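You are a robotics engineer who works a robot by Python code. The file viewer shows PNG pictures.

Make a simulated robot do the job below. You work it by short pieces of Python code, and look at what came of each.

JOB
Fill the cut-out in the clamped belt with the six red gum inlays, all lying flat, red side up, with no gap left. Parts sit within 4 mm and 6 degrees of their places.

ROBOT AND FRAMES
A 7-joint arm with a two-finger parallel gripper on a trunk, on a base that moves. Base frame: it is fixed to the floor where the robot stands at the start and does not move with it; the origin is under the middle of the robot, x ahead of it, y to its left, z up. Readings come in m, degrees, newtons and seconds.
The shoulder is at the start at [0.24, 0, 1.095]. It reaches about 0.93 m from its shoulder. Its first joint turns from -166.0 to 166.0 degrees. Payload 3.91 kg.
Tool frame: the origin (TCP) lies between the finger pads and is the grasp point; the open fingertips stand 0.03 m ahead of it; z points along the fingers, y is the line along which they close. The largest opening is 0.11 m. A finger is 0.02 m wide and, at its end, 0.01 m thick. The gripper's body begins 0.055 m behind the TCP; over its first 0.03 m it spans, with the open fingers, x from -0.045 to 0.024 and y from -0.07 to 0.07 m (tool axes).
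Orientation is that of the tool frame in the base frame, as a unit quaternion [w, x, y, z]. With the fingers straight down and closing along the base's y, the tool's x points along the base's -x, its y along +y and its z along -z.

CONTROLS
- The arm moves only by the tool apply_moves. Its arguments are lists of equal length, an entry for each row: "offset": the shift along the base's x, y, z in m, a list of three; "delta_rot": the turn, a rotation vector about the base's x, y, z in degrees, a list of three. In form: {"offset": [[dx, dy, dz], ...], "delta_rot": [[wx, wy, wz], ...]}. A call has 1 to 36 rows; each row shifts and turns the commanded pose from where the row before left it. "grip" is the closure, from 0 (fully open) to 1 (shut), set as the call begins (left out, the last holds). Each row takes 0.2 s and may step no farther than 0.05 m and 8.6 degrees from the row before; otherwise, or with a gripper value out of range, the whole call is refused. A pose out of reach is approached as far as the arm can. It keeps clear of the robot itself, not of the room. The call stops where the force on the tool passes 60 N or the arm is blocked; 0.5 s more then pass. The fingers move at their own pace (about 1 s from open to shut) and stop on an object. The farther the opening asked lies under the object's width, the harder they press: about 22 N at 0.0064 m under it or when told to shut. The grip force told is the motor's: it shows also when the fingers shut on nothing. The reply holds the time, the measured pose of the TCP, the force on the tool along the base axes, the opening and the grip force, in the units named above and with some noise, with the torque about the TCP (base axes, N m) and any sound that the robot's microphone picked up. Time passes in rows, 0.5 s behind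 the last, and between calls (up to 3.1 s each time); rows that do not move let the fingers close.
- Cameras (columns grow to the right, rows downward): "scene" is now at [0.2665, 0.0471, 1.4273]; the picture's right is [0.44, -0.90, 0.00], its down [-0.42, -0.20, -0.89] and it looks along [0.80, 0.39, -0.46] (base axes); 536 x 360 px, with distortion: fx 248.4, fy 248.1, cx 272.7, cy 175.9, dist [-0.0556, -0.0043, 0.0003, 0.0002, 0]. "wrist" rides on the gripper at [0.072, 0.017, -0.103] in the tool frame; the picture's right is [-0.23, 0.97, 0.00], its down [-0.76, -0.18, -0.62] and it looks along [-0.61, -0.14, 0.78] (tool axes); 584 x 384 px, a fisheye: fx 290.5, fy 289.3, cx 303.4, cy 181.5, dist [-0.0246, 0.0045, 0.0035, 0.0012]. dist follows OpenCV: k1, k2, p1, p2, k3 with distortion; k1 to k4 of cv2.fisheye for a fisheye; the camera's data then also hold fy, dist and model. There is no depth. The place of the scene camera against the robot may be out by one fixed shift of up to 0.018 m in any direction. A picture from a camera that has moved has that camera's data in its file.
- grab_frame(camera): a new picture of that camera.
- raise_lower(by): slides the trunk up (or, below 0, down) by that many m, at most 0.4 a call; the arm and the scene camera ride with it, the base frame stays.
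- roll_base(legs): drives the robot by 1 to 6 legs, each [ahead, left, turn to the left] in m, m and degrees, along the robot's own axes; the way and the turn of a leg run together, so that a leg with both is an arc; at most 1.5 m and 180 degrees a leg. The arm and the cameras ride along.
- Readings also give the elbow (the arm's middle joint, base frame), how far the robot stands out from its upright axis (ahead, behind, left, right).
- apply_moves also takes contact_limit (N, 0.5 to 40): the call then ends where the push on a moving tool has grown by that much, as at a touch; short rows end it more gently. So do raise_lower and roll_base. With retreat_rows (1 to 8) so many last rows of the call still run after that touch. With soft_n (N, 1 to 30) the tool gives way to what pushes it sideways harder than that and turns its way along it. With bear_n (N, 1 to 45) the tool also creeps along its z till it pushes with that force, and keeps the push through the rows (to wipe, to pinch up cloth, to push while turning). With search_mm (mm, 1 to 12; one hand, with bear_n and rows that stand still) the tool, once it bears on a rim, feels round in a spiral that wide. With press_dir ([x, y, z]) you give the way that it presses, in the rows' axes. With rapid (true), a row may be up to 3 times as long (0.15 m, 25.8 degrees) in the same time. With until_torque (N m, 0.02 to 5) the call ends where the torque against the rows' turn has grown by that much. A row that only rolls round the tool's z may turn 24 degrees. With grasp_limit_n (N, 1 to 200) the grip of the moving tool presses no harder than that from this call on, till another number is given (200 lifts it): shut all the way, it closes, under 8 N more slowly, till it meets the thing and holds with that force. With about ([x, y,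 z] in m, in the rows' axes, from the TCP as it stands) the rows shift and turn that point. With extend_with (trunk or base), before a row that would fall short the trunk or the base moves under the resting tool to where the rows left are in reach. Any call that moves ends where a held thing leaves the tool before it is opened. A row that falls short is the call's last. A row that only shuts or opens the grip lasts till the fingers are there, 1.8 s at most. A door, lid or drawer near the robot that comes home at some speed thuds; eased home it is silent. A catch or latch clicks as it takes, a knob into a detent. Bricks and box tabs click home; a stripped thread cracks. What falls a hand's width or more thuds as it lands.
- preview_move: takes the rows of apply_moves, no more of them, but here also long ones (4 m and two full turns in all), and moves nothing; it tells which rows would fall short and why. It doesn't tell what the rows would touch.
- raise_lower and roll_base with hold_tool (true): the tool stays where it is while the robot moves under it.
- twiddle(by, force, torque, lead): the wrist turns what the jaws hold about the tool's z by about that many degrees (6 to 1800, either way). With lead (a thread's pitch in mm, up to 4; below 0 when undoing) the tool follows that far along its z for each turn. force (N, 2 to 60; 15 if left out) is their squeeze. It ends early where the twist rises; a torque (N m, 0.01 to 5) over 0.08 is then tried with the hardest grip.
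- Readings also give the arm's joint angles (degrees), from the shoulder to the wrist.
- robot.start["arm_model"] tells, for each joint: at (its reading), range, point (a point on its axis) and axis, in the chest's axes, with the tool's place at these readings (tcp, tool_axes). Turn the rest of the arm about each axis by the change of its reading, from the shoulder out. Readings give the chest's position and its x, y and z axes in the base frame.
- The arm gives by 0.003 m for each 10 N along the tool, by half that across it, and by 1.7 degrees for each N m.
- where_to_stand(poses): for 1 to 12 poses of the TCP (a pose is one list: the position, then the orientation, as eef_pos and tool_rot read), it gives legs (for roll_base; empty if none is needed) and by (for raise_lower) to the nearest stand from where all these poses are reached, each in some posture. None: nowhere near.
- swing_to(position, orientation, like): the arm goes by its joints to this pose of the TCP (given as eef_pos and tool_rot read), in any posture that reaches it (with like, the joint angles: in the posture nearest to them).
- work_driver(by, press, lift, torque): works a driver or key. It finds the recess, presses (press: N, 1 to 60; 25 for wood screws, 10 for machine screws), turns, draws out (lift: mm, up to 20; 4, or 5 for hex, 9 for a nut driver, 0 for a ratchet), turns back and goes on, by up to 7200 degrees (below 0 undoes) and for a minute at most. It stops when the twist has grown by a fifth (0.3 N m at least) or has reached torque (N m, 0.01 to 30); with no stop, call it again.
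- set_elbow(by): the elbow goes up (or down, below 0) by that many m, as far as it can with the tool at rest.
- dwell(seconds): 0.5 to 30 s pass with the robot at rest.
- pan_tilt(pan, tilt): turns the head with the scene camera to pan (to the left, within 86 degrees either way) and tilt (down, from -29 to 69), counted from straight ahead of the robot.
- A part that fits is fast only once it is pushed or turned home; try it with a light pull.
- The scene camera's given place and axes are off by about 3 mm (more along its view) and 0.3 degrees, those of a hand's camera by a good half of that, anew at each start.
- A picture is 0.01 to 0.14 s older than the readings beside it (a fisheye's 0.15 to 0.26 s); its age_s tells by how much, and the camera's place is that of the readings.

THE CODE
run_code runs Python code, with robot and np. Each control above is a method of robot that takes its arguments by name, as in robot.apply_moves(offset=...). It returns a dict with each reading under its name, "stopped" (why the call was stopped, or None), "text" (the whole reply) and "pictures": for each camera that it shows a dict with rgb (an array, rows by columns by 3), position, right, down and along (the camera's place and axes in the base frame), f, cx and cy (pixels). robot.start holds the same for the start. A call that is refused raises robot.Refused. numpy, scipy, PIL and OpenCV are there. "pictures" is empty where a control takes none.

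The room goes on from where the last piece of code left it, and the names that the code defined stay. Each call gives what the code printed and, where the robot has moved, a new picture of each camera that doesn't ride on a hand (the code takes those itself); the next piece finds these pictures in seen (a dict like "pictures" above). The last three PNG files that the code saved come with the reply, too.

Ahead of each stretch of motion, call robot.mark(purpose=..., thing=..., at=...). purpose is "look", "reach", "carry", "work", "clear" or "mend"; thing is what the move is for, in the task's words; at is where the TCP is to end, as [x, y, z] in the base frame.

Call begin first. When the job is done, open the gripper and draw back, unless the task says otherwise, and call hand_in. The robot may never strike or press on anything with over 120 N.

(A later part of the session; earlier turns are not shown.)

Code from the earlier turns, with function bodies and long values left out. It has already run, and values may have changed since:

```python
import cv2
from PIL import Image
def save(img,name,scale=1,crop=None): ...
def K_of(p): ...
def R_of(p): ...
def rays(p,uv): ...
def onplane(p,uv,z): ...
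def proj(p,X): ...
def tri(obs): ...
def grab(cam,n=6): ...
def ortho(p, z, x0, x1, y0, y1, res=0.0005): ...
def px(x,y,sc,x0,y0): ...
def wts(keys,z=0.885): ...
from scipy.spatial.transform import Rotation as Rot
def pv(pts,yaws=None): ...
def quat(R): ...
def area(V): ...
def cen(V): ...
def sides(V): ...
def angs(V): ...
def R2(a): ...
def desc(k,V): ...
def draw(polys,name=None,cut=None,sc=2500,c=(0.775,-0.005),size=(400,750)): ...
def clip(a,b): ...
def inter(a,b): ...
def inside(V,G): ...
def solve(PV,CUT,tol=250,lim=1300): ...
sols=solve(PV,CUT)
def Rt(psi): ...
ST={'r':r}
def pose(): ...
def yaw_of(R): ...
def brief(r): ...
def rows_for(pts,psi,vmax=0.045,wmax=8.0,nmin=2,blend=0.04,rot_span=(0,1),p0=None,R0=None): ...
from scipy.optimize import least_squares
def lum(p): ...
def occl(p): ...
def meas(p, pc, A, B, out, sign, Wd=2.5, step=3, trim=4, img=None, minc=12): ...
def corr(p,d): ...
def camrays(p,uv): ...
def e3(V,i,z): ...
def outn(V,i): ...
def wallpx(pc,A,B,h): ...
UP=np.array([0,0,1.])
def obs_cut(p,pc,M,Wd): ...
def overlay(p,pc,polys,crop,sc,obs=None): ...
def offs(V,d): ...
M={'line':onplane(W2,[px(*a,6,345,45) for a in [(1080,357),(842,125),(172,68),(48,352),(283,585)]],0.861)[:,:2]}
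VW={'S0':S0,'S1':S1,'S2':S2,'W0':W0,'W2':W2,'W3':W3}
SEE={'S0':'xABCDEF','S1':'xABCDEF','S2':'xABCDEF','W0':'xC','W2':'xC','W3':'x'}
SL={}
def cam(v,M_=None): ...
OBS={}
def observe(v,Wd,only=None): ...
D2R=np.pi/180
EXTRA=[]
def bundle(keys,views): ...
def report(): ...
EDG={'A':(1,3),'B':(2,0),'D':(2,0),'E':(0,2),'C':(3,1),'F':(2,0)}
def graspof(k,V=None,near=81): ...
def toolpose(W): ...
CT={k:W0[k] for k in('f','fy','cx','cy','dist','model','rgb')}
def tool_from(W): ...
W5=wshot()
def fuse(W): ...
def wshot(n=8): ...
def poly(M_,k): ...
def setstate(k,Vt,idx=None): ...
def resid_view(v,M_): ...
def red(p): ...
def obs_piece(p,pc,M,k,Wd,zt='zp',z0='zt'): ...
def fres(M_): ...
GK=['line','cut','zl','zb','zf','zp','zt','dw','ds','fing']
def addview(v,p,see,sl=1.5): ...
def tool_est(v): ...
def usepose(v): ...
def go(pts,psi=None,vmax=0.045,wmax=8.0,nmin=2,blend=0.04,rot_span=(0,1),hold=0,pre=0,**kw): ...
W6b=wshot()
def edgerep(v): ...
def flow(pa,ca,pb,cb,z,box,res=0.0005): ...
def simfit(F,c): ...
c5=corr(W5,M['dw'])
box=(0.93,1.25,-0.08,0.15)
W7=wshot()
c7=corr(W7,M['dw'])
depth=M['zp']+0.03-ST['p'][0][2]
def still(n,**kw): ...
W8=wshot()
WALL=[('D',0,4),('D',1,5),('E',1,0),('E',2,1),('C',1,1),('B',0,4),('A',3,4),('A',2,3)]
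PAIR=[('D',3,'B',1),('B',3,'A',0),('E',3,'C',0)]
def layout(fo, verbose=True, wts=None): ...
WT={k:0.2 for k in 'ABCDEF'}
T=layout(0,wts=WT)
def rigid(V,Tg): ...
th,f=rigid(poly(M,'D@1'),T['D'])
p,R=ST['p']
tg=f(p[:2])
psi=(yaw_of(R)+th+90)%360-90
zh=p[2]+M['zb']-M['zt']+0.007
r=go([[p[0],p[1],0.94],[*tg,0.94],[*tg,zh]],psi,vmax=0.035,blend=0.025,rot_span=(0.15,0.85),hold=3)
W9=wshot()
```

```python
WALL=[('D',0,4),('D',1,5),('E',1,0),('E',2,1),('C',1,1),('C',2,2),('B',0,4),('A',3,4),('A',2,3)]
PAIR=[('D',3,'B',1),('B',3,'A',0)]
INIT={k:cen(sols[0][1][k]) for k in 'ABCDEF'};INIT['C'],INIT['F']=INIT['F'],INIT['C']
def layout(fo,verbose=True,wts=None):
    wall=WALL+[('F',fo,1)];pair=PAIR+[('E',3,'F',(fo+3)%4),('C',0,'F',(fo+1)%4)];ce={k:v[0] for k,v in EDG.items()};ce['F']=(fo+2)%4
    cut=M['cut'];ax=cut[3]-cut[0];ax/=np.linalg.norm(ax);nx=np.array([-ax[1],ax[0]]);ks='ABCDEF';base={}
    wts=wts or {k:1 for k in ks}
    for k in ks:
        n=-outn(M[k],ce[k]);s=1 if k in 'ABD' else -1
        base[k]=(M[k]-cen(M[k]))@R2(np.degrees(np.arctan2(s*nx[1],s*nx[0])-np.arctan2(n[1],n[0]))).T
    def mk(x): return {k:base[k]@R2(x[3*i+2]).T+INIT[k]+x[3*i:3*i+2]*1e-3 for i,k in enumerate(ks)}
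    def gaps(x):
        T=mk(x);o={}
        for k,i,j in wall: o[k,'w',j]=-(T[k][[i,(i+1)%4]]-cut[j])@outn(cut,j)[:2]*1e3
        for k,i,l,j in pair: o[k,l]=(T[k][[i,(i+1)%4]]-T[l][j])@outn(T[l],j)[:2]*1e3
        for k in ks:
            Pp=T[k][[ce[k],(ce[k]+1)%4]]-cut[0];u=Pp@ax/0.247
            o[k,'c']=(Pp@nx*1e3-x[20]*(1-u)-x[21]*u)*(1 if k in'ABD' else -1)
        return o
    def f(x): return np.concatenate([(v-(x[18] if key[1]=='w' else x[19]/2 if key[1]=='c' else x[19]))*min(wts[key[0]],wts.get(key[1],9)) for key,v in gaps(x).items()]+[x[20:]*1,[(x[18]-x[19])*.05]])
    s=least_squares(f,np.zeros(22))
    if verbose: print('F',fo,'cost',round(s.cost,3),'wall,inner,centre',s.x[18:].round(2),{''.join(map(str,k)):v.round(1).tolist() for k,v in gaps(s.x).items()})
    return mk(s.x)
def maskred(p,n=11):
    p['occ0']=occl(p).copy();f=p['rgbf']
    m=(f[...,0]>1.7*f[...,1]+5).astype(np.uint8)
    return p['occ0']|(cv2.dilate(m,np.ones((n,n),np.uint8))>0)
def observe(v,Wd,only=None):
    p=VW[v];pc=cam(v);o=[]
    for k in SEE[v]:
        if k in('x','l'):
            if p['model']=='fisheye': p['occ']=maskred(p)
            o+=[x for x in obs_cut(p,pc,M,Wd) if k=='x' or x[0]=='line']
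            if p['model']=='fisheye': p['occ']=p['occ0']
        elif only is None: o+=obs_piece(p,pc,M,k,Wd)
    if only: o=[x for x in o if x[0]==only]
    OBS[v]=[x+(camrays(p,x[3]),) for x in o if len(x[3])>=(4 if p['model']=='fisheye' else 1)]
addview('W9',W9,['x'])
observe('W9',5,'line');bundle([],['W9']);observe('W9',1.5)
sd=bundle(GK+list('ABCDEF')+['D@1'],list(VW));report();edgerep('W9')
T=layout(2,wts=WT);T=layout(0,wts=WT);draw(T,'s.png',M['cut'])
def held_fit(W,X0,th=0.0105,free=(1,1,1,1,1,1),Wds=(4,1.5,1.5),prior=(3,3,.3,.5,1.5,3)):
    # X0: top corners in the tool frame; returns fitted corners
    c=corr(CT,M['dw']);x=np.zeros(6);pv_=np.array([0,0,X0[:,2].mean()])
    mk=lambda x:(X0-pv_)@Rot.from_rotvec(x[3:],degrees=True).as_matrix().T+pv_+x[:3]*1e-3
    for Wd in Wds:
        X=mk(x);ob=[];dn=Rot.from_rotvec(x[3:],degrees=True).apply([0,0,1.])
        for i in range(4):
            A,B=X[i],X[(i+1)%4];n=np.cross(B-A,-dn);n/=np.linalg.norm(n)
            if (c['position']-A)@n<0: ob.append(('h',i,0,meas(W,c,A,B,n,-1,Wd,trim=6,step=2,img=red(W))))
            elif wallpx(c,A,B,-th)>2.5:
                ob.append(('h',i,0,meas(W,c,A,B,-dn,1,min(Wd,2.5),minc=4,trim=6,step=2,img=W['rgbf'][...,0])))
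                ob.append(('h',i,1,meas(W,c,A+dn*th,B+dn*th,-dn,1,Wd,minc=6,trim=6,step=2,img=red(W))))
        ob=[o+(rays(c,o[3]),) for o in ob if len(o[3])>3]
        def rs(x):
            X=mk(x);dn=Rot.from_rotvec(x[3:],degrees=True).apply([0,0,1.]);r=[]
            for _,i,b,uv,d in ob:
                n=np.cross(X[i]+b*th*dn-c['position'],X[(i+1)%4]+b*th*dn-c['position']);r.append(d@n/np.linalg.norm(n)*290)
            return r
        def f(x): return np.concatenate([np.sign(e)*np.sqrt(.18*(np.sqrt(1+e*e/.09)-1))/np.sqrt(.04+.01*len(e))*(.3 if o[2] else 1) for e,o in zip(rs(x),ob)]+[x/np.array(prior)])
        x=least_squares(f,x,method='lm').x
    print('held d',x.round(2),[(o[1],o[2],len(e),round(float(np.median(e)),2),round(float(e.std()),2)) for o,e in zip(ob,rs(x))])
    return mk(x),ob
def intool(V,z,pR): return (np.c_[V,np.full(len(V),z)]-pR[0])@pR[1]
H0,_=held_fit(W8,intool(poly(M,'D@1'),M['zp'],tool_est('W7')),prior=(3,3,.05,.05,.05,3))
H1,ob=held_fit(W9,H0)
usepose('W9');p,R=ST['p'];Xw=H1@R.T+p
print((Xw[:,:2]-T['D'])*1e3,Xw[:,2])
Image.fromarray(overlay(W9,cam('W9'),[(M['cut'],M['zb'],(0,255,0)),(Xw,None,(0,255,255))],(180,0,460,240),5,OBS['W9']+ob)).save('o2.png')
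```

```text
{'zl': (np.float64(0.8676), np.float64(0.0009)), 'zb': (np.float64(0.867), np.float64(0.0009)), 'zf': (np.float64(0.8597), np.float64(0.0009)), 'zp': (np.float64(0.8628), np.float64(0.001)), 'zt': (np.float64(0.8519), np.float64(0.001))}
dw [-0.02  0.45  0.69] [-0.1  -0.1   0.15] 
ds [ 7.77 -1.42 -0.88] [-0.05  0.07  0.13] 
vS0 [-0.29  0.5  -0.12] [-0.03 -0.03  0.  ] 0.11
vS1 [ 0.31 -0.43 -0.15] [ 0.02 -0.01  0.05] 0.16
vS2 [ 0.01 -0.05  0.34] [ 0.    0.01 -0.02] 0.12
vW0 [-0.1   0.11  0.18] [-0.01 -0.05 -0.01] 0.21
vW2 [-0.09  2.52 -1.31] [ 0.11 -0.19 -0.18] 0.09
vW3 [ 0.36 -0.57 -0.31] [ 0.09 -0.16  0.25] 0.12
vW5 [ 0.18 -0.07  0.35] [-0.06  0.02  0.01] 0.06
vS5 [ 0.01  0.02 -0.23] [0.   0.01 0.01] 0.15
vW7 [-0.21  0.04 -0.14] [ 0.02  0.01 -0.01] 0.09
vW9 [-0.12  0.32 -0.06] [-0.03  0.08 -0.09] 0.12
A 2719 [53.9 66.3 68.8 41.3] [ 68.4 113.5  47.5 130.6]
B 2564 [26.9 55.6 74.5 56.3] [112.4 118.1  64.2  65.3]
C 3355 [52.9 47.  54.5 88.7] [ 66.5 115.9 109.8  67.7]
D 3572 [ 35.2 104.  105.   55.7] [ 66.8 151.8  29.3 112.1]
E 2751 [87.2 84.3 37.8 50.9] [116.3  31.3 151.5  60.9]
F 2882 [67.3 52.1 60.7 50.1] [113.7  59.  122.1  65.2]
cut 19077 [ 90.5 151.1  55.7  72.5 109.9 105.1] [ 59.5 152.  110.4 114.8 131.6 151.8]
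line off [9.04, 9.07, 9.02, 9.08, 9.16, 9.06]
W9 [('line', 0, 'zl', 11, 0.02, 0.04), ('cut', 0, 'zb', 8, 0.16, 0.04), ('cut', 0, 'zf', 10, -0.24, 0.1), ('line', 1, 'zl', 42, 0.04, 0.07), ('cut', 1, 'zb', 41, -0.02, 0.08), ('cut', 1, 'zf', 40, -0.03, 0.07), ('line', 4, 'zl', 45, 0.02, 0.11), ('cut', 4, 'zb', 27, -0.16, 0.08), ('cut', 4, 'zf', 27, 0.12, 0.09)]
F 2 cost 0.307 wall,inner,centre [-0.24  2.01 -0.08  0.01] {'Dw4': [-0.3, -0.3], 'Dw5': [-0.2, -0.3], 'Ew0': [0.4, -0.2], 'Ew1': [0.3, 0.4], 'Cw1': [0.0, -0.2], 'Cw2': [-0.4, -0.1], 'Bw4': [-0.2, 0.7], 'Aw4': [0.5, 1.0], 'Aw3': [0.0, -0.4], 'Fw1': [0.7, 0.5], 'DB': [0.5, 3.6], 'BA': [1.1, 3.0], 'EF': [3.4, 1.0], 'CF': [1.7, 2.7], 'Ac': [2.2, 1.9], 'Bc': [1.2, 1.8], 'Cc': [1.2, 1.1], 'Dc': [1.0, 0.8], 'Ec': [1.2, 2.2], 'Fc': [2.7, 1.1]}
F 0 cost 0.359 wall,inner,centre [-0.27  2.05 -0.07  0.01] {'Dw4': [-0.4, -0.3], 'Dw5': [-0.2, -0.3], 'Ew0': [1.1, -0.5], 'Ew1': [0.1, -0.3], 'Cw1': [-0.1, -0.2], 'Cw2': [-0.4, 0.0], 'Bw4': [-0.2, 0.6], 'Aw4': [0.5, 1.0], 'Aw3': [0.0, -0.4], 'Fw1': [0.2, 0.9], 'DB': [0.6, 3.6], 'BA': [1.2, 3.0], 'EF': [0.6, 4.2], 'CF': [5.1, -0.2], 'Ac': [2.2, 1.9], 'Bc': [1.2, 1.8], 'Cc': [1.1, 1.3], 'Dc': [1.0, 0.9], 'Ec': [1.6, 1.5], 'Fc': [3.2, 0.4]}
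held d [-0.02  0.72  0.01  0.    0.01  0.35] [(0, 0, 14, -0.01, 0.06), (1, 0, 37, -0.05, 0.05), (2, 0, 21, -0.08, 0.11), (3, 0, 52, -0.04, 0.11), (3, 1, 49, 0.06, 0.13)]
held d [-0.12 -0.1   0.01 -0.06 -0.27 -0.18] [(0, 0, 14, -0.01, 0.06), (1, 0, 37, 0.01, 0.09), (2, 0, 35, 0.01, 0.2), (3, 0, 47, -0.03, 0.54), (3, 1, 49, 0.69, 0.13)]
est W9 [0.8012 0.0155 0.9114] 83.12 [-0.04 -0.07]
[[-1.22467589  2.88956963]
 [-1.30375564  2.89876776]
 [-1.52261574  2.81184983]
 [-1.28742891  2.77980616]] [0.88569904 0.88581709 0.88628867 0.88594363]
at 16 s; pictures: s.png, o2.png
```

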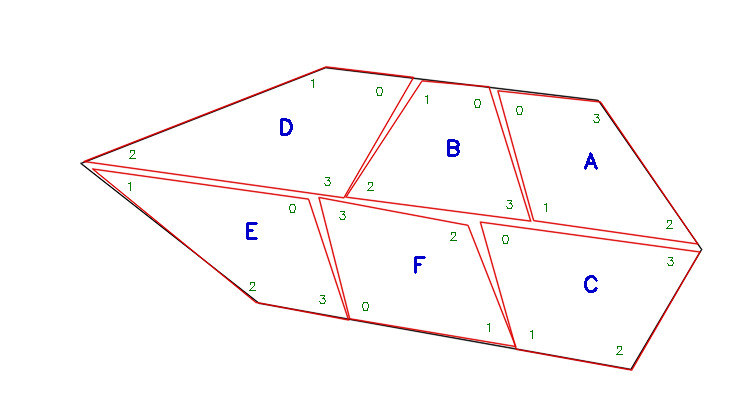

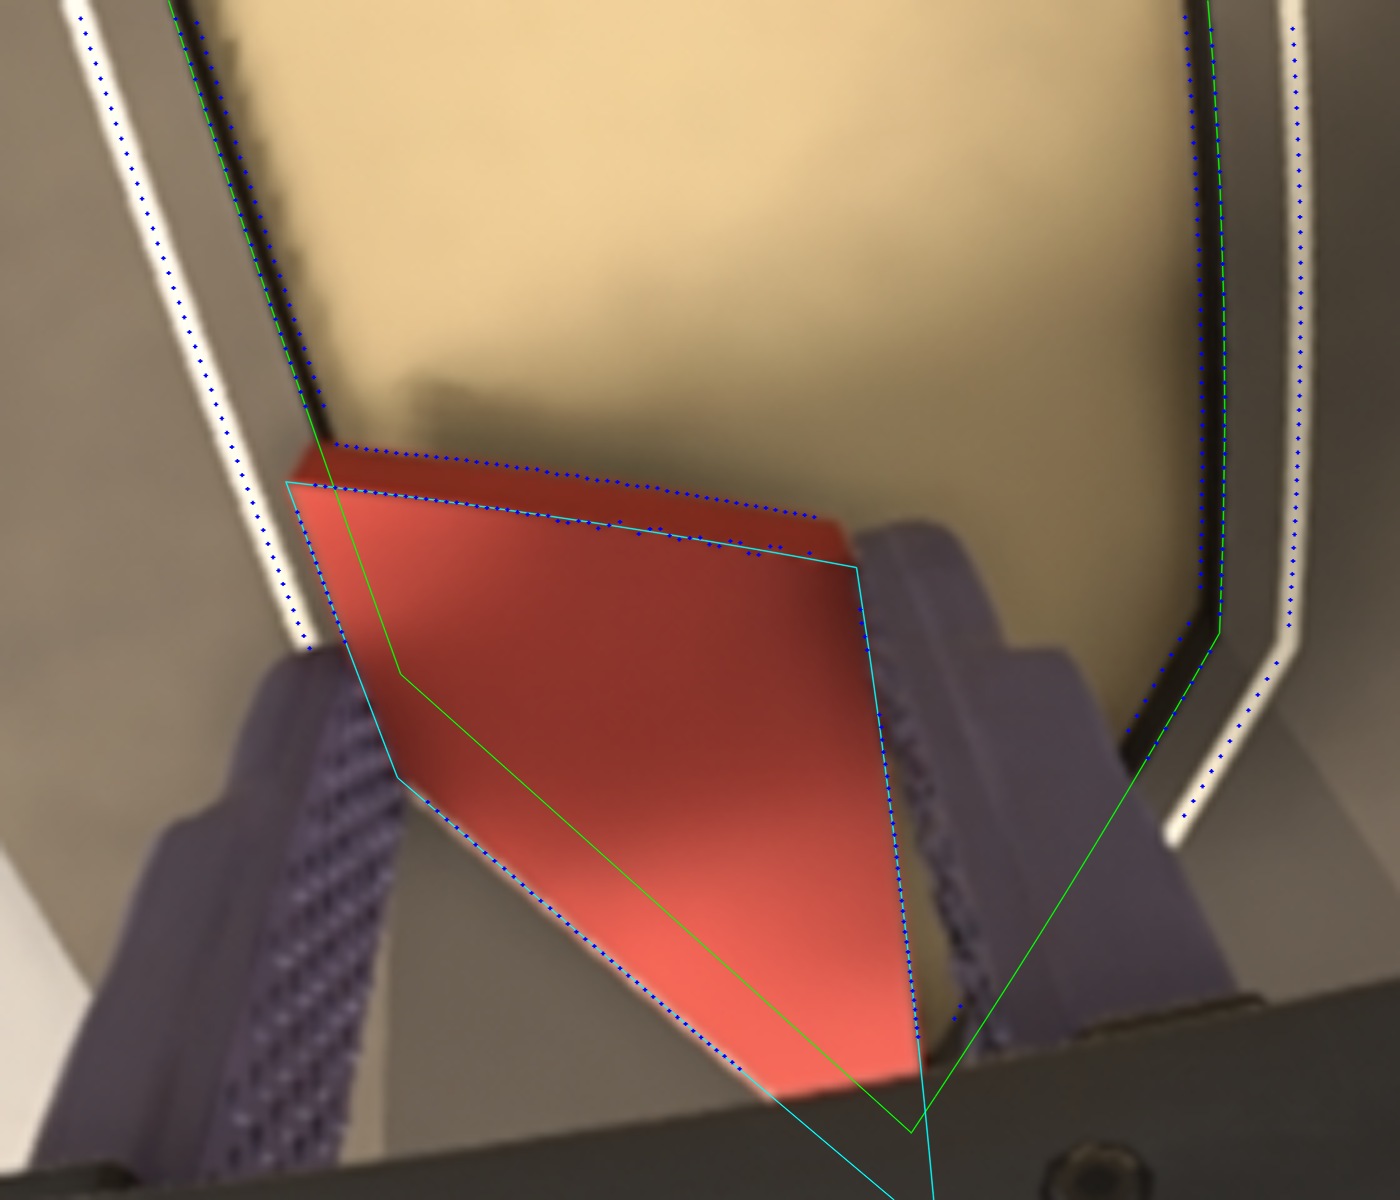

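```python
def snug(k,V,cons):
    # cons: list of (edge index, point on line, unit normal pointing to the piece's side, gap); least squares pose
    c=cen(V);mk=lambda x:(V-c)@R2(x[2]).T+c+x[:2]*1e-3
    f=lambda x:np.concatenate([((mk(x)[[i,(i+1)%4]]-q)@n-g)*1e3 for i,q,n,g in cons])
    s=least_squares(f,np.zeros(3));print('snug resid',s.fun.round(2));return mk(s.x)
def wallc(i,j,g): return (i,M['cut'][j],-outn(M['cut'],j)[:2],g)
def gapsof(V,cons): return [((V[[i,(i+1)%4]]-q)@n*1e3).round(2).tolist() for i,q,n,g in cons]
print('tips',onplane(corr(CT,M['dw']),[px(238,355,4,190,40),px(641,268,4,190,40)],0.03).round(4),H0.round(4))
cons=[wallc(0,4,0.0012),wallc(1,5,0.0014)]
print('now',gapsof(Xw[:,:2],cons))
Tg=snug('D',Xw[:,:2],cons);th,f=rigid(Xw[:,:2],Tg);tg=f(p[:2]);psi=yaw_of(R)+th
zd=M['zb']+0.03+0.0012
print(tg,psi,zd)
r=go([[*tg,p[2]-0.004],[*tg,zd]],psi,vmax=0.004,blend=0.003,rot_span=(0,0.4),hold=3,contact_limit=4)
W10=wshot()
def look_held(v,W,H,cons,crop=(180,0,460,240),extra=(),see=('x',)):
    addview(v,W,list(see));observe(v,5,'line');bundle([],[v]);observe(v,1.5);bundle([],[v]);edgerep(v)
    H1,ob=held_fit(W,H,th=M['zp']-M['zt']);usepose(v);p,R=ST['p'];Xw=H1@R.T+p
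    print('gaps',gapsof(Xw[:,:2],cons),'bottom over floor',((Xw[:,2]-(M['zp']-M['zt'])-M['zf'])*1e3).round(1),'tip over belt %.1f'%((p[2]-.03-M['zb'])*1e3))
    Image.fromarray(overlay(W,cam(v),[(M['cut'],M['zb'],(0,255,0)),(Xw,None,(0,255,255))]+list(extra),crop,5,OBS[v]+ob)).save('o2.png')
    return H1,Xw
H2,Xw=look_held('W10',W10,H0,cons)
```

```text
tips [[ 0.0094 -0.0268  0.03  ]
 [ 0.0096  0.026   0.03  ]] [[ 0.0301 -0.0254  0.0256]
 [-0.0051 -0.0254  0.0256]
 [-0.0967  0.0237  0.0255]
 [ 0.0082  0.0257  0.0255]]
now [[1.21, 1.29], [-0.06, 0.09]]
snug resid [-0.01  0.01  0.   -0.  ]
[0.80087109 0.01228538] 83.02734296841696 0.8981942850716543
t 18.0 pos [0.8001, 0.011, 0.8965] yaw 83.03 tilt [-0.08  0.09] F [-0.6, -0.5, 0.1] w 0.0499 g 14.8 q [90.9, 92.4, -89.9, 129.5, 91.9, -88.7, -44.0] elb [0.5005, -0.1877, 1.1076] stop None [('mean force', [0.17, 0.12, -0.33])]
   aim [0.8009 0.0123 0.8982] read-aim mm [-0.8 -1.3 -1.7]
shot sd 1.68 tool from cam [0.801  0.0114 0.897 ] 83.08 [ 0.05 -0.14]
W10 [('line', 0, 'zl', 12, -0.12, 0.1), ('cut', 0, 'zb', 8, 0.11, 0.07), ('cut', 0, 'zf', 8, -0.41, 0.04), ('line', 1, 'zl', 50, 0.09, 0.03), ('cut', 1, 'zb', 49, 0.07, 0.07), ('cut', 1, 'zf', 46, -0.03, 0.08), ('line', 4, 'zl', 46, -0.0, 0.16), ('cut', 4, 'zb', 27, -0.17, 0.04), ('cut', 4, 'zf', 28, 0.01, 0.04), ('line', 5, 'zl', 18, 0.3, 0.04)]
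held d [-0.06 -0.12 -0.05  0.31 -0.57 -0.12] [(0, 0, 14, -0.03, 0.07), (1, 0, 35, 0.03, 0.05), (2, 0, 35, -0.02, 0.18), (3, 0, 49, -0.07, 0.38), (3, 1, 49, 0.31, 0.11)]
est W10 [0.8009 0.0111 0.8967] 83.25 [-0.04 -0.14]
gaps [[0.86, 0.99], [1.79, 2.1]] bottom over floor [0.6 0.8 1.3 0.6] tip over belt -0.2
at 18 s; pictures: scene, o2.png
```

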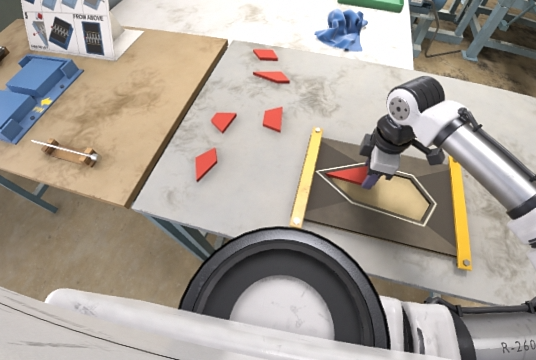

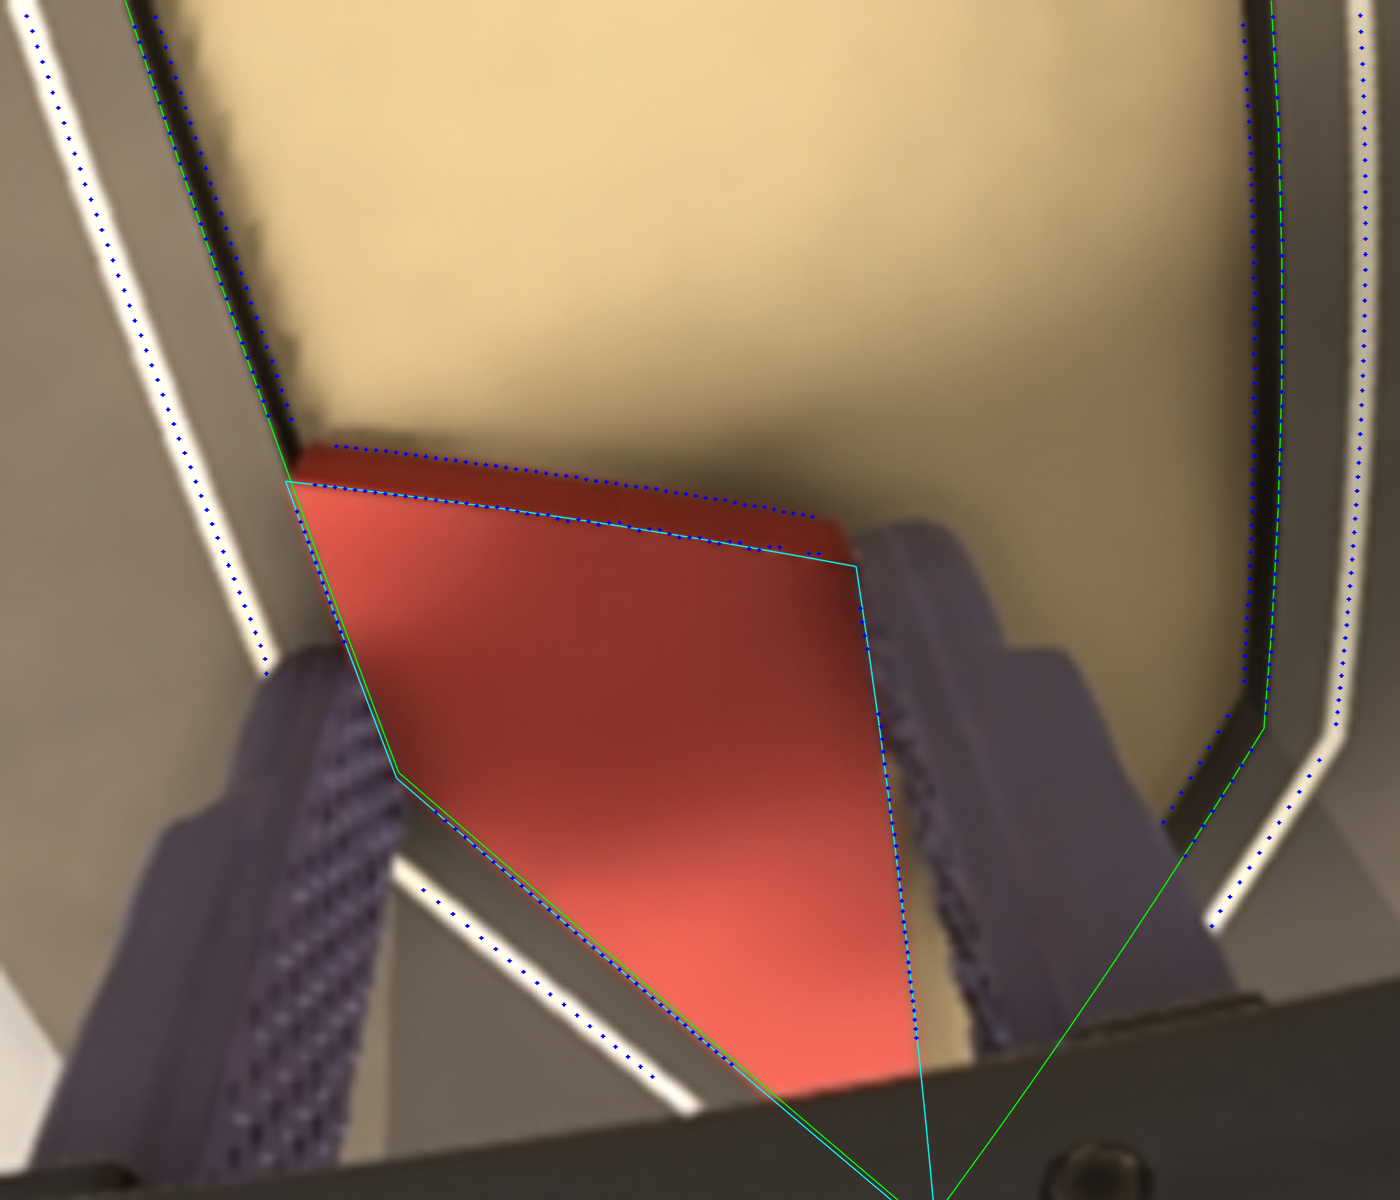

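```python
cons=[wallc(0,4,-0.0002),wallc(1,5,-0.0002)]
p,R=ST['p']
Tg=snug('D',Xw[:,:2],cons);th,f=rigid(Xw[:,:2],Tg);tg=f(p[:2]);psi=yaw_of(R)+th
print((tg-p[:2])*1e3,th)
r=go([[*tg,p[2]]],None,vmax=0.001,hold=3,contact_limit=4)
W11=wshot()
H2,Xw=look_held('W11',W11,H0,cons);print(r['wrist_torque'])
```

```text
snug resid [-0.01  0.01  0.   -0.  ]
[1.40370561 1.92738917] -0.17276913310979453
t 19.6 pos [0.8023, 0.012, 0.8957] yaw 83.03 tilt [-0.08  0.09] F [-0.9, 0.4, -0.2] w 0.0499 g 14.5 q [90.5, 92.4, -89.9, 129.4, 91.9, -88.7, -43.7] elb [0.5033, -0.1869, 1.1094] stop None [('mean force', [-0.07, -0.22, 0.05])]
   aim [0.8023 0.013  0.8967] read-aim mm [-0. -1. -1.]
shot sd 1.24 tool from cam [0.8006 0.0132 0.8964] 82.99 [ 0.01 -0.11]
W11 [('line', 0, 'zl', 13, -0.1, 0.14), ('cut', 0, 'zb', 8, 0.07, 0.1), ('cut', 0, 'zf', 9, -0.41, 0.04), ('line', 1, 'zl', 48, 0.09, 0.02), ('cut', 1, 'zb', 48, 0.08, 0.07), ('cut', 1, 'zf', 45, -0.03, 0.07), ('line', 4, 'zl', 43, -0.04, 0.09), ('cut', 4, 'zb', 27, -0.17, 0.04), ('cut', 4, 'zf', 27, 0.01, 0.06), ('line', 5, 'zl', 19, 0.34, 0.04)]
held d [-0.05 -0.12 -0.05  0.31 -0.61 -0.12] [(0, 0, 14, -0.03, 0.07), (1, 0, 35, 0.03, 0.05), (2, 0, 35, -0.02, 0.19), (3, 0, 49, -0.06, 0.37), (3, 1, 49, 0.3, 0.13)]
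est W11 [0.8021 0.0127 0.8968] 83.24 [-0.04 -0.1 ]
gaps [[-0.07, 0.06], [0.12, 0.41]] bottom over floor [0.5 0.8 1.5 0.6] tip over belt -0.2
[-0.03, 0.0, 0.0]
at 20 s; pictures: scene, o2.png
```

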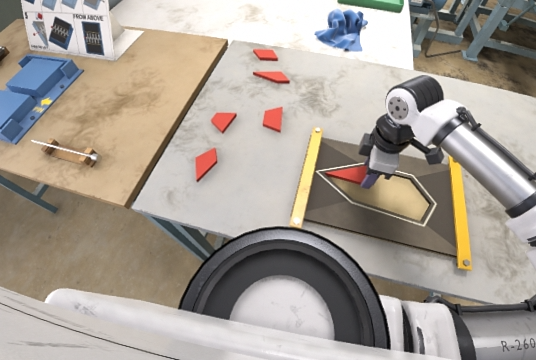

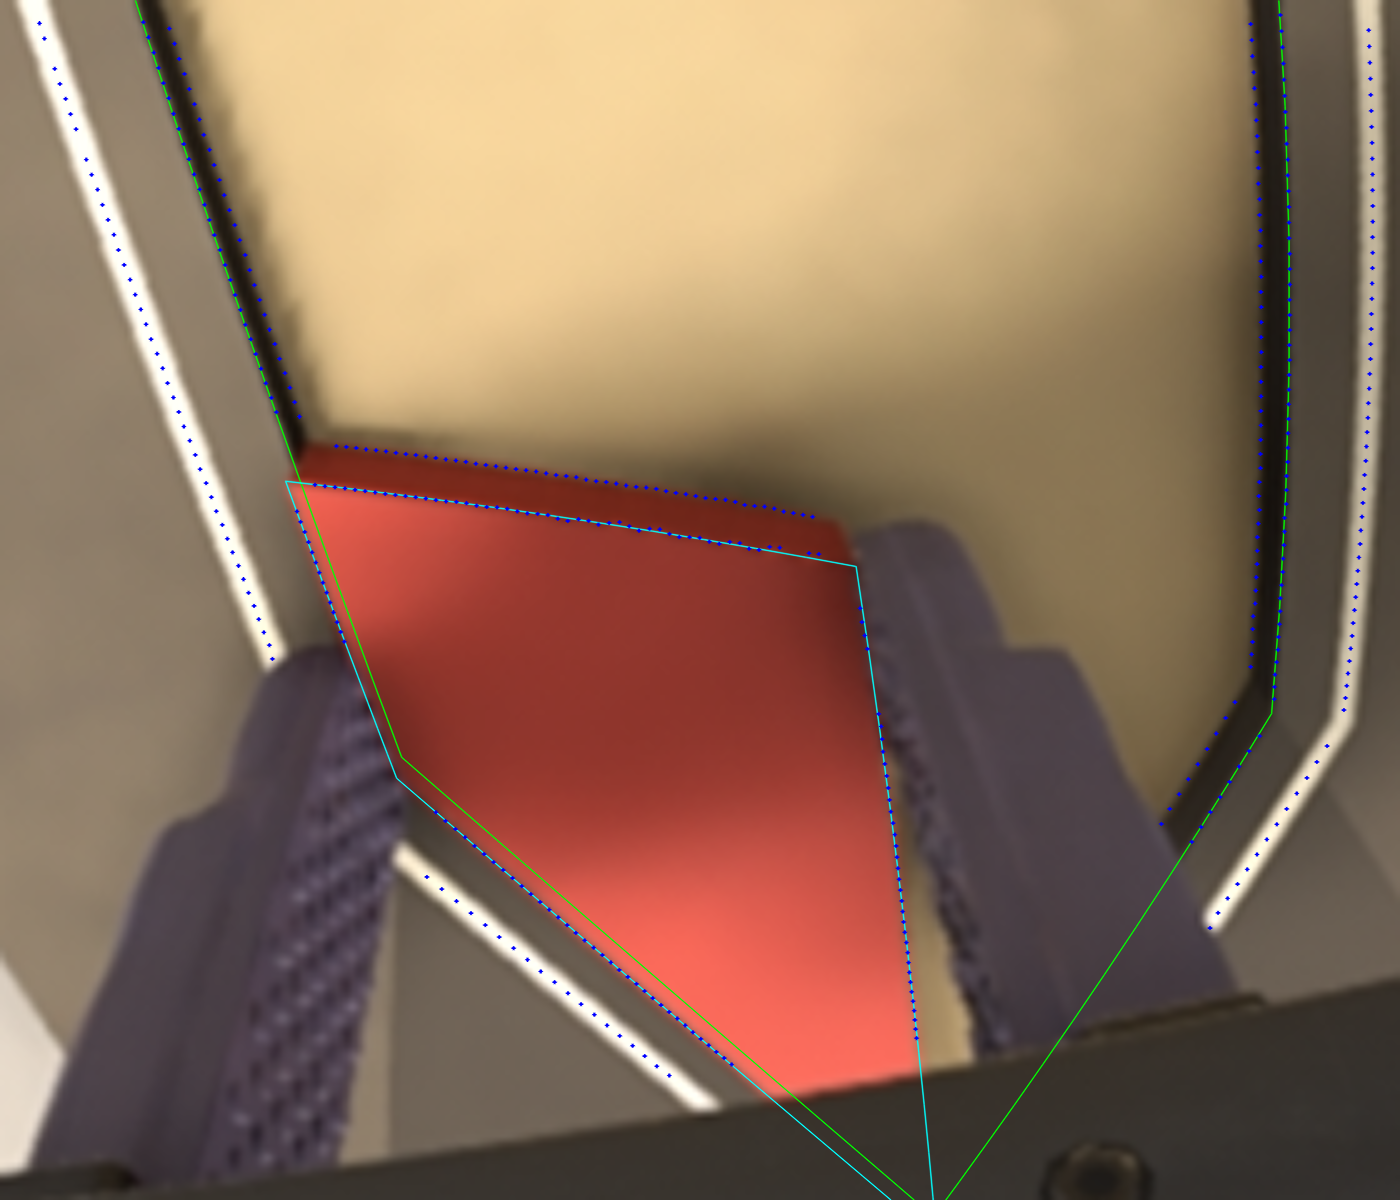

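```python
p,R=ST['p']
r=go([p+[0.0006,0.0005,0]],None,vmax=0.001,nmin=1,hold=3,contact_limit=4)
W12=wshot()
H2,Xw=look_held('W12',W12,H0,cons);print(r['wrist_torque'])
```

```text
t 20.6 pos [0.8027, 0.0129, 0.8966] yaw 83.03 tilt [-0.08  0.09] F [0.5, -0.4, -0.6] w 0.0499 g 14.8 q [90.4, 92.4, -89.9, 129.4, 91.9, -88.7, -43.6] elb [0.5046, -0.1892, 1.1124] stop None [('mean force', [-0.72, -0.76, -0.03])]
   aim [0.8027 0.0132 0.8968] read-aim mm [ 0.  -0.3 -0.2]
shot sd 2.36 tool from cam [0.8023 0.0134 0.897 ] 82.99 [ 0.01 -0.05]
W12 [('line', 0, 'zl', 13, -0.09, 0.12), ('cut', 0, 'zb', 9, 0.04, 0.08), ('cut', 0, 'zf', 9, -0.44, 0.06), ('line', 1, 'zl', 48, 0.11, 0.02), ('cut', 1, 'zb', 47, 0.09, 0.08), ('cut', 1, 'zf', 45, -0.03, 0.09), ('line', 4, 'zl', 46, -0.01, 0.16), ('cut', 4, 'zb', 26, -0.16, 0.04), ('cut', 4, 'zf', 27, 0.02, 0.06), ('line', 5, 'zl', 20, 0.31, 0.05)]
held d [-0.06 -0.12 -0.03  0.36 -0.65 -0.13] [(0, 0, 14, -0.04, 0.09), (1, 0, 35, 0.03, 0.05), (2, 0, 35, -0.02, 0.19), (3, 0, 50, -0.09, 0.37), (3, 1, 49, 0.3, 0.1)]
est W12 [0.8025 0.0134 0.8968] 83.22 [-0.08 -0.08]
gaps [[-0.38, -0.27], [-0.52, -0.27]] bottom over floor [0.5 0.9 1.6 0.6] tip over belt -0.2
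[0.0, -0.03, -0.05]
at 21 s; pictures: scene, o2.png
```

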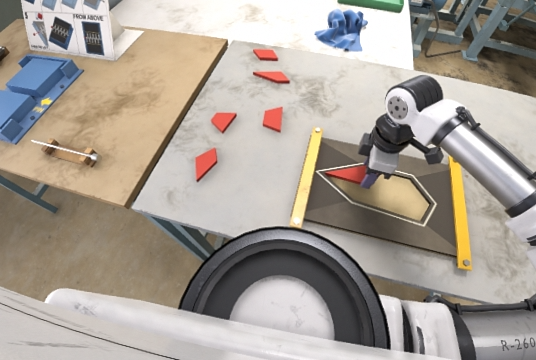

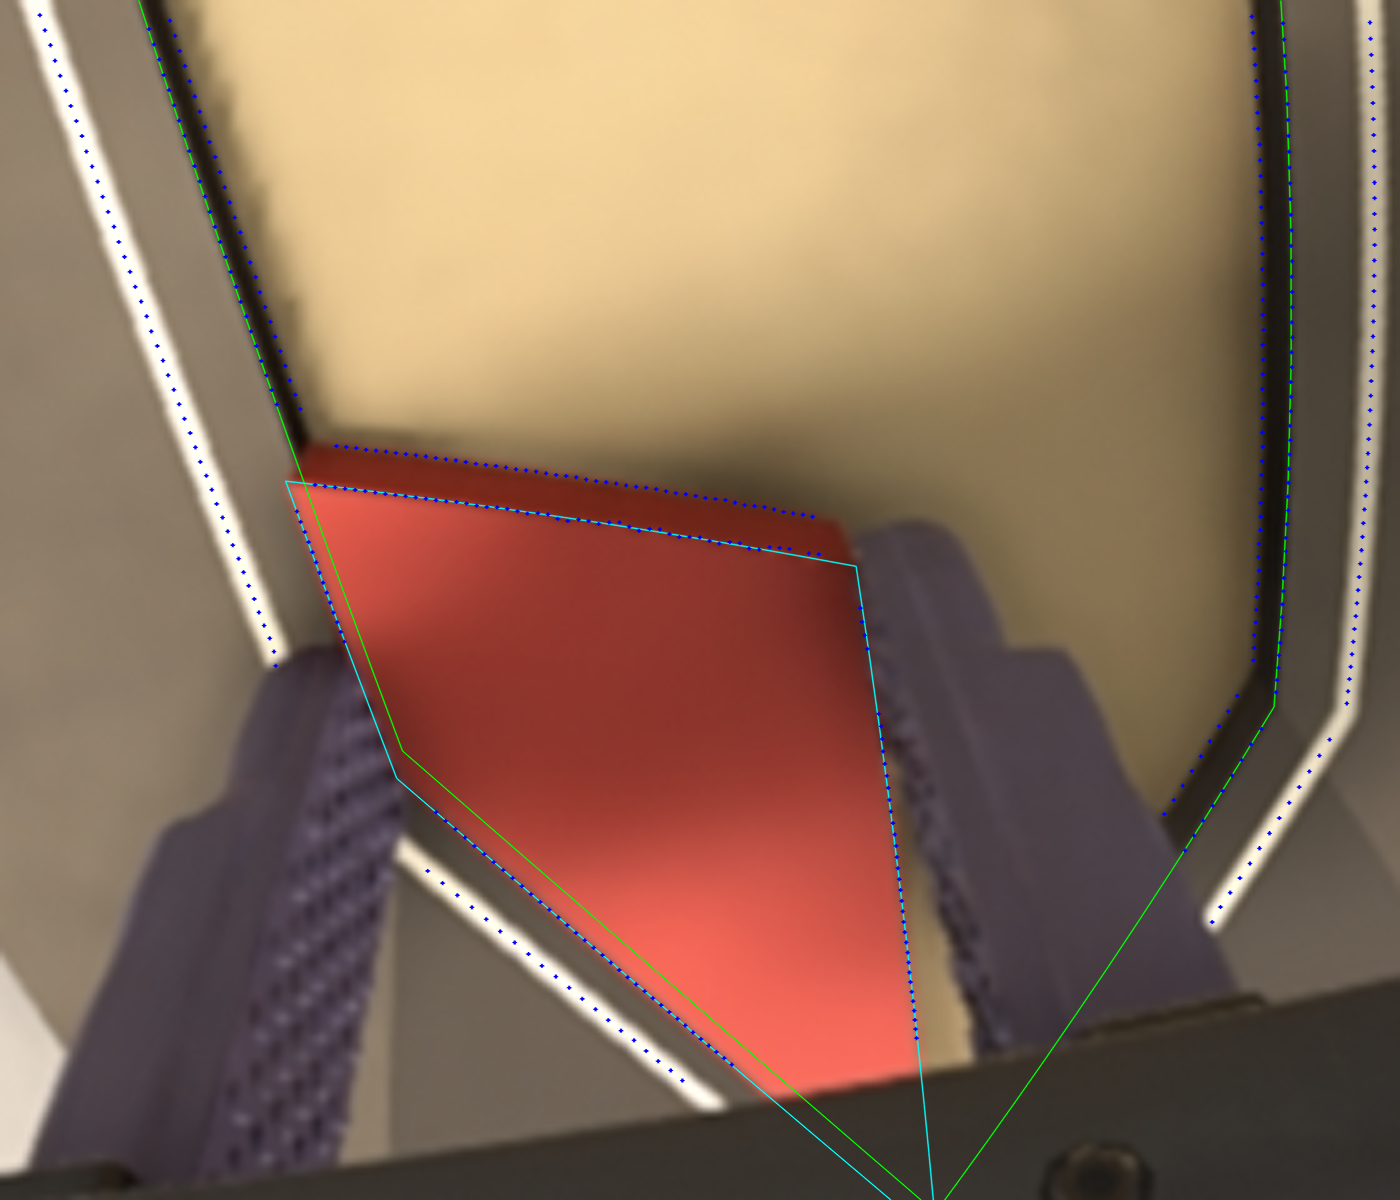

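```python
PL={'D':Xw[:,:2].copy()}
p,R=ST['p']
robot.mark(purpose='clear',thing='long pointed gum inlay',at=[p[0],p[1],0.95])
r=still(1,grip=0.38)
g,psi,w,_=graspof('A');zg=M['zp']+0.03-0.004
robot.mark(purpose='reach',thing='kite-shaped gum inlay',at=[*g,zg])
r=go([[p[0],p[1],0.955],[*g,0.955],[*g,zg+0.025]],psi,blend=0.035,rot_span=(0.2,0.85),hold=3)
def see_piece(v,W,k,st=None,upd=True):
    key=st or k
    addview(v,W,[key])
    for Wd in(6,1.5):
        observe(v,Wd)
        vs=[u for u in VW if any(o[0][0]==k for o in OBS[u])]
        bundle_sub([k]+[s for s in M if s.startswith(k+'@')],vs,[u for u in vs if u[0]=='W' and u not in('W0','W2')])
    edgerep(v);desc(k,M[k]);usepose(v);print(M['v'+v][:3]*1e3,graspof(k,poly(M,key)))
    Image.fromarray(overlay(W,cam(v),[(poly(M,key),M['zp'],(0,255,0))],(170,0,450,240),4,OBS[v])).save('o2.png')
def bundle_sub(keys,views,free):
    keys=list(keys)+['v'+v for v in free]
    sh=[np.shape(M[k]) for k in keys];x0=np.concatenate([np.ravel(M[k]) for k in keys])
    def un(x):
        M_=dict(M);j=0
        for k,s in zip(keys,sh):
            n=int(np.prod(s));M_[k]=x[j:j+n].reshape(s) if s else x[j];j+=n
        return M_
    def f(dx):
        M_=un(x0+dx*1e-3);r=[]
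        for v in views:
            for o,e in zip(OBS[v],resid_view(v,M_)):
                e=np.sign(e)*np.sqrt(2*0.09*(np.sqrt(1+e*e/0.09)-1))
                wt=0.25 if (v[0]=='S' or v in('W0','W2')) and o[0] not in('line',) else 1
                r.append(wt*e/np.sqrt(0.04+0.01*len(e)))
            r.append(M_['v'+v]/(SL.get(v,1)*np.r_[[.0003]*3,[.05*D2R]*3]))
        r.append(M_['dw']/np.r_[.002,.002,.003,[.2*D2R]*3]);r.append(M_['ds']/np.r_[[.01]*3,[.4*D2R]*3])
        r.append([(M_['zl']-M_['zb']-.0003)/.0003]);r.append(dx/50)
        if 'dw' in keys:
            for g in EXTRA: r.append(g(M_))
        return np.concatenate(r)
    s=least_squares(f,np.zeros(len(x0)),method='lm',max_nfev=len(x0)*8)
    M.update(un(x0+s.x*1e-3))
    sd=np.sqrt(np.diag(np.linalg.inv(s.jac.T@s.jac)))*1e-3
    return {k:v for k,v in un(sd).items() if k in keys}
W13=wshot();see_piece('W13',W13,'A')
```

```text
t 21.6 pos [0.8028, 0.0129, 0.8966] yaw 82.46 tilt [-0.08  0.09] F [0.6, -0.2, 0.2] w 0.0678 g 0.1 q [90.4, 92.4, -89.9, 129.4, 91.9, -88.7, -43.1] elb [0.5046, -0.1892, 1.1124] stop None [('mean force', [-0.66, -0.12, 0.18])]
t 25.1 pos [0.7809, 0.4037, 0.9151] yaw 21.79 tilt [-0.36  0.05] F [0.2, -0.1, 1.0] w 0.0678 g 0.0 q [26.6, 103.5, -93.0, 125.6, 99.4, -80.1, 76.5] elb [0.7953, 0.0497, 1.1786] stop None [('mean force', [0.23, 0.22, -0.21])]
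   aim [0.7811 0.4039 0.9138] read-aim mm [-0.2 -0.2  1.3]
shot sd 3.13 tool from cam [0.7804 0.4054 0.9142] 21.77 [-0.03 -0.33]
W13 [('A', 0, 'zp', 38, 0.0, 0.06), ('A', 1, 'zp', 51, 0.01, 0.12), ('A', 3, 'zp', 24, 0.0, 0.07)]
A 2848 [56.8 67.  71.8 41.3] [ 67.2 113.8  47.3 131.8]
est W13 [0.7806 0.4043 0.9146] 21.77 [-0.04 -0.36]
[-0.17175958 -0.02496269  0.0220441 ] (array([0.78196523, 0.4036055 ]), np.float64(21.659008834337982), np.float64(0.052545848908022885), (np.float64(0.018772824329173154), np.float64(-0.007886071408293005)))
at 25 s; pictures: scene, o2.png
```

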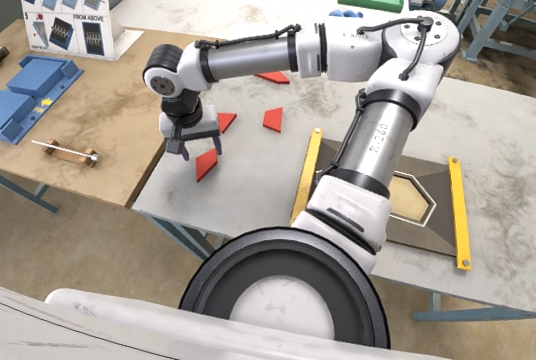

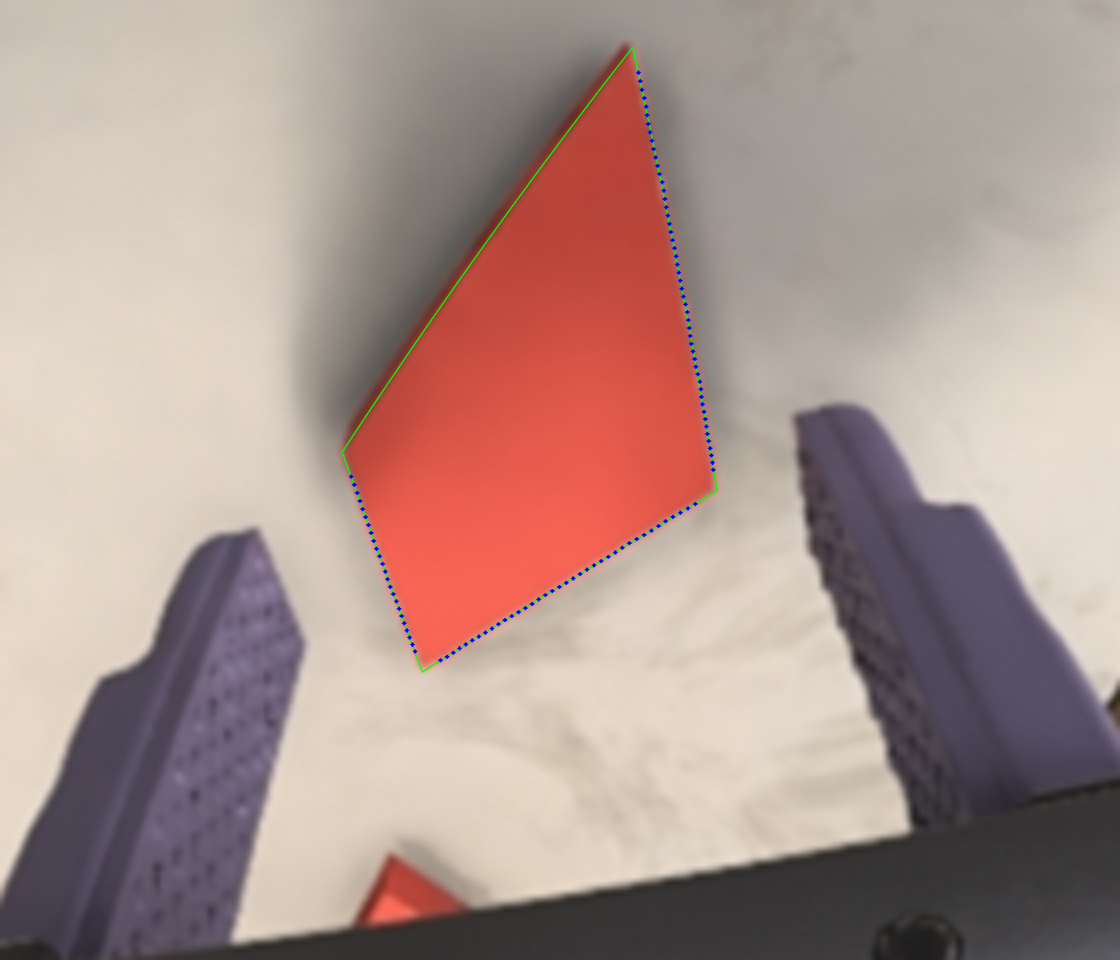

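```python
def obs_piece(p,pc,M,k,Wd,zt='zp',z0='zt'):
    o=[];V=poly(M,k);fi=p['model']=='fisheye'
    for i in range(4):
        A,B=e3(V,i,M[zt]);n=outn(V,i);wp=wallpx(pc,A,B,M[zt]-M[z0]);tr=6 if fi else 2.5
        if (pc['position']-A)@n<0:
            o.append((k,i,zt,meas(p,pc,A,B,n,-1,Wd,trim=tr,step=2,img=red(p)) if fi else meas(p,pc,A,B,n,1,Wd,trim=tr,step=2)))
        elif fi:
            if wp>4: o.append((k,i,zt,meas(p,pc,A,B,UP,1,min(Wd,3),minc=12,trim=tr,step=2,img=p['rgbf'][...,0])))
            A,B=e3(V,i,M[z0]);o.append((k,i,z0,meas(p,pc,A,B,UP,1,Wd,trim=tr,step=2,img=red(p))))
        elif wp>1.6:
            o.append((k,i,zt,meas(p,pc,A,B,UP,1,Wd,minc=6,trim=tr,step=2)))
            A,B=e3(V,i,M[z0]);o.append((k,i,z0,meas(p,pc,A,B,UP,-1,Wd,trim=tr,step=2)))
    return o
def held_fit(W,X0,th=None,Wds=(4,1.5,1.5),prior=(3,3,.3,.4,1.0,3),skip=()):
    th=M['zp']-M['zt']
    c=corr(CT,M['dw']);x=np.zeros(6);pv_=np.array([0,0,X0[:,2].mean()])
    mk=lambda x:(X0-pv_)@Rot.from_rotvec(x[3:],degrees=True).as_matrix().T+pv_+x[:3]*1e-3
    for Wd in Wds:
        X=mk(x);ob=[];dn=Rot.from_rotvec(x[3:],degrees=True).apply([0,0,1.])
        for i in range(4):
            if i in skip: continue
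            A,B=X[i],X[(i+1)%4];n=np.cross(B-A,-dn);n/=np.linalg.norm(n)
            if (c['position']-A)@n<0: ob.append(('h',i,0,meas(W,c,A,B,n,-1,Wd,trim=6,step=2,img=red(W))))
            else:
                if wallpx(c,A,B,-th)>4: ob.append(('h',i,0,meas(W,c,A,B,-dn,1,min(Wd,2.5),minc=12,trim=6,step=2,img=W['rgbf'][...,0])))
                ob.append(('h',i,1,meas(W,c,A+dn*th,B+dn*th,-dn,1,Wd,minc=8,trim=6,step=2,img=red(W))))
        ob=[o+(rays(c,o[3]),) for o in ob if len(o[3])>3]
        def rs(x):
            X=mk(x);dn=Rot.from_rotvec(x[3:],degrees=True).apply([0,0,1.]);r=[]
            for _,i,b,uv,d in ob:
                n=np.cross(X[i]+b*th*dn-c['position'],X[(i+1)%4]+b*th*dn-c['position']);r.append(d@n/np.linalg.norm(n)*290)
            return r
        def f(x): return np.concatenate([np.sign(e)*np.sqrt(.18*(np.sqrt(1+e*e/.09)-1))/np.sqrt(.04+.01*len(e))*(.6 if o[2] else 1) for e,o in zip(rs(x),ob)]+[x/np.array(prior)])
        x=least_squares(f,x,method='lm').x
    print('held d',x.round(2),[(o[1],o[2],len(e),round(float(np.median(e)),2),round(float(e.std()),2)) for o,e in zip(ob,rs(x))])
    return mk(x),ob
def pick(k,v,key=None,depth=0.004,shift=0.):
    key=key or k
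    g,psi,w,_=graspof(k,poly(M,key));zg=M['zp']+0.03-depth
    g=g+shift*np.array([np.cos(np.radians(psi)),np.sin(np.radians(psi))])
    go([[*g,zg]],psi,vmax=0.012)
    r=still(1,grip=1.0)
    W=wshot();st=k+'@g';setstate(st,poly(M,key));see_piece(v,W,k,st)
    H=intool(poly(M,st),M['zp'],ST['p']);print('depth',((0.03-H[:,2])*1e3).round(1),H[:,:2].round(4).tolist());return H
HA=pick('A','W14',shift=-0.001)
```

```text
t 26.2 pos [0.7817, 0.4022, 0.887] yaw 21.90 tilt [0.2  0.16] F [0.8, -0.2, 0.2] w 0.0678 g 0.1 q [26.4, 102.1, -96.6, 125.9, 96.3, -77.5, 76.7] elb [0.7988, 0.047, 1.1642] stop None []
   aim [0.781  0.4032 0.8888] read-aim mm [ 0.7 -1.  -1.8]
t 28.1 pos [0.7816, 0.4022, 0.8871] yaw 21.68 tilt [ 0.29 -0.29] F [-0.4, 0.3, 0.0] w 0.0514 g 12.2 q [26.5, 102.2, -96.6, 126.3, 95.7, -77.4, 77.2] elb [0.799, 0.0471, 1.1658] stop None [('mean force', [0.2, -0.04, -0.02])]
shot sd 2.53 tool from cam [0.781  0.4034 0.8877] 21.79 [0.43 0.27]
W14 [('A@g', 0, 'zp', 43, -0.01, 0.07), ('A@g', 1, 'zp', 38, -0.0, 0.12), ('A@g', 2, 'zt', 51, -0.0, 0.1), ('A@g', 3, 'zp', 11, -0.01, 0.05)]
A 2800 [56.7 65.9 71.3 40.7] [ 67.2 113.8  47.6 131.4]
est W14 [0.7813 0.4028 0.8875] 21.73 [0.37 0.28]
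[ 0.00065587  0.09379622 -0.11615415] (array([0.78242704, 0.40354814]), np.float64(21.846712893327606), np.float64(0.05249159669494522), (np.float64(0.01825073018341461), np.float64(-0.007737509497533934)))
depth [5.1 5.1 5.6 5.4] [[-0.0328, -0.0257], [-0.0102, 0.0264], [0.0557, 0.0269], [0.0079, -0.0261]]
at 28 s; pictures: scene, o2.png
```

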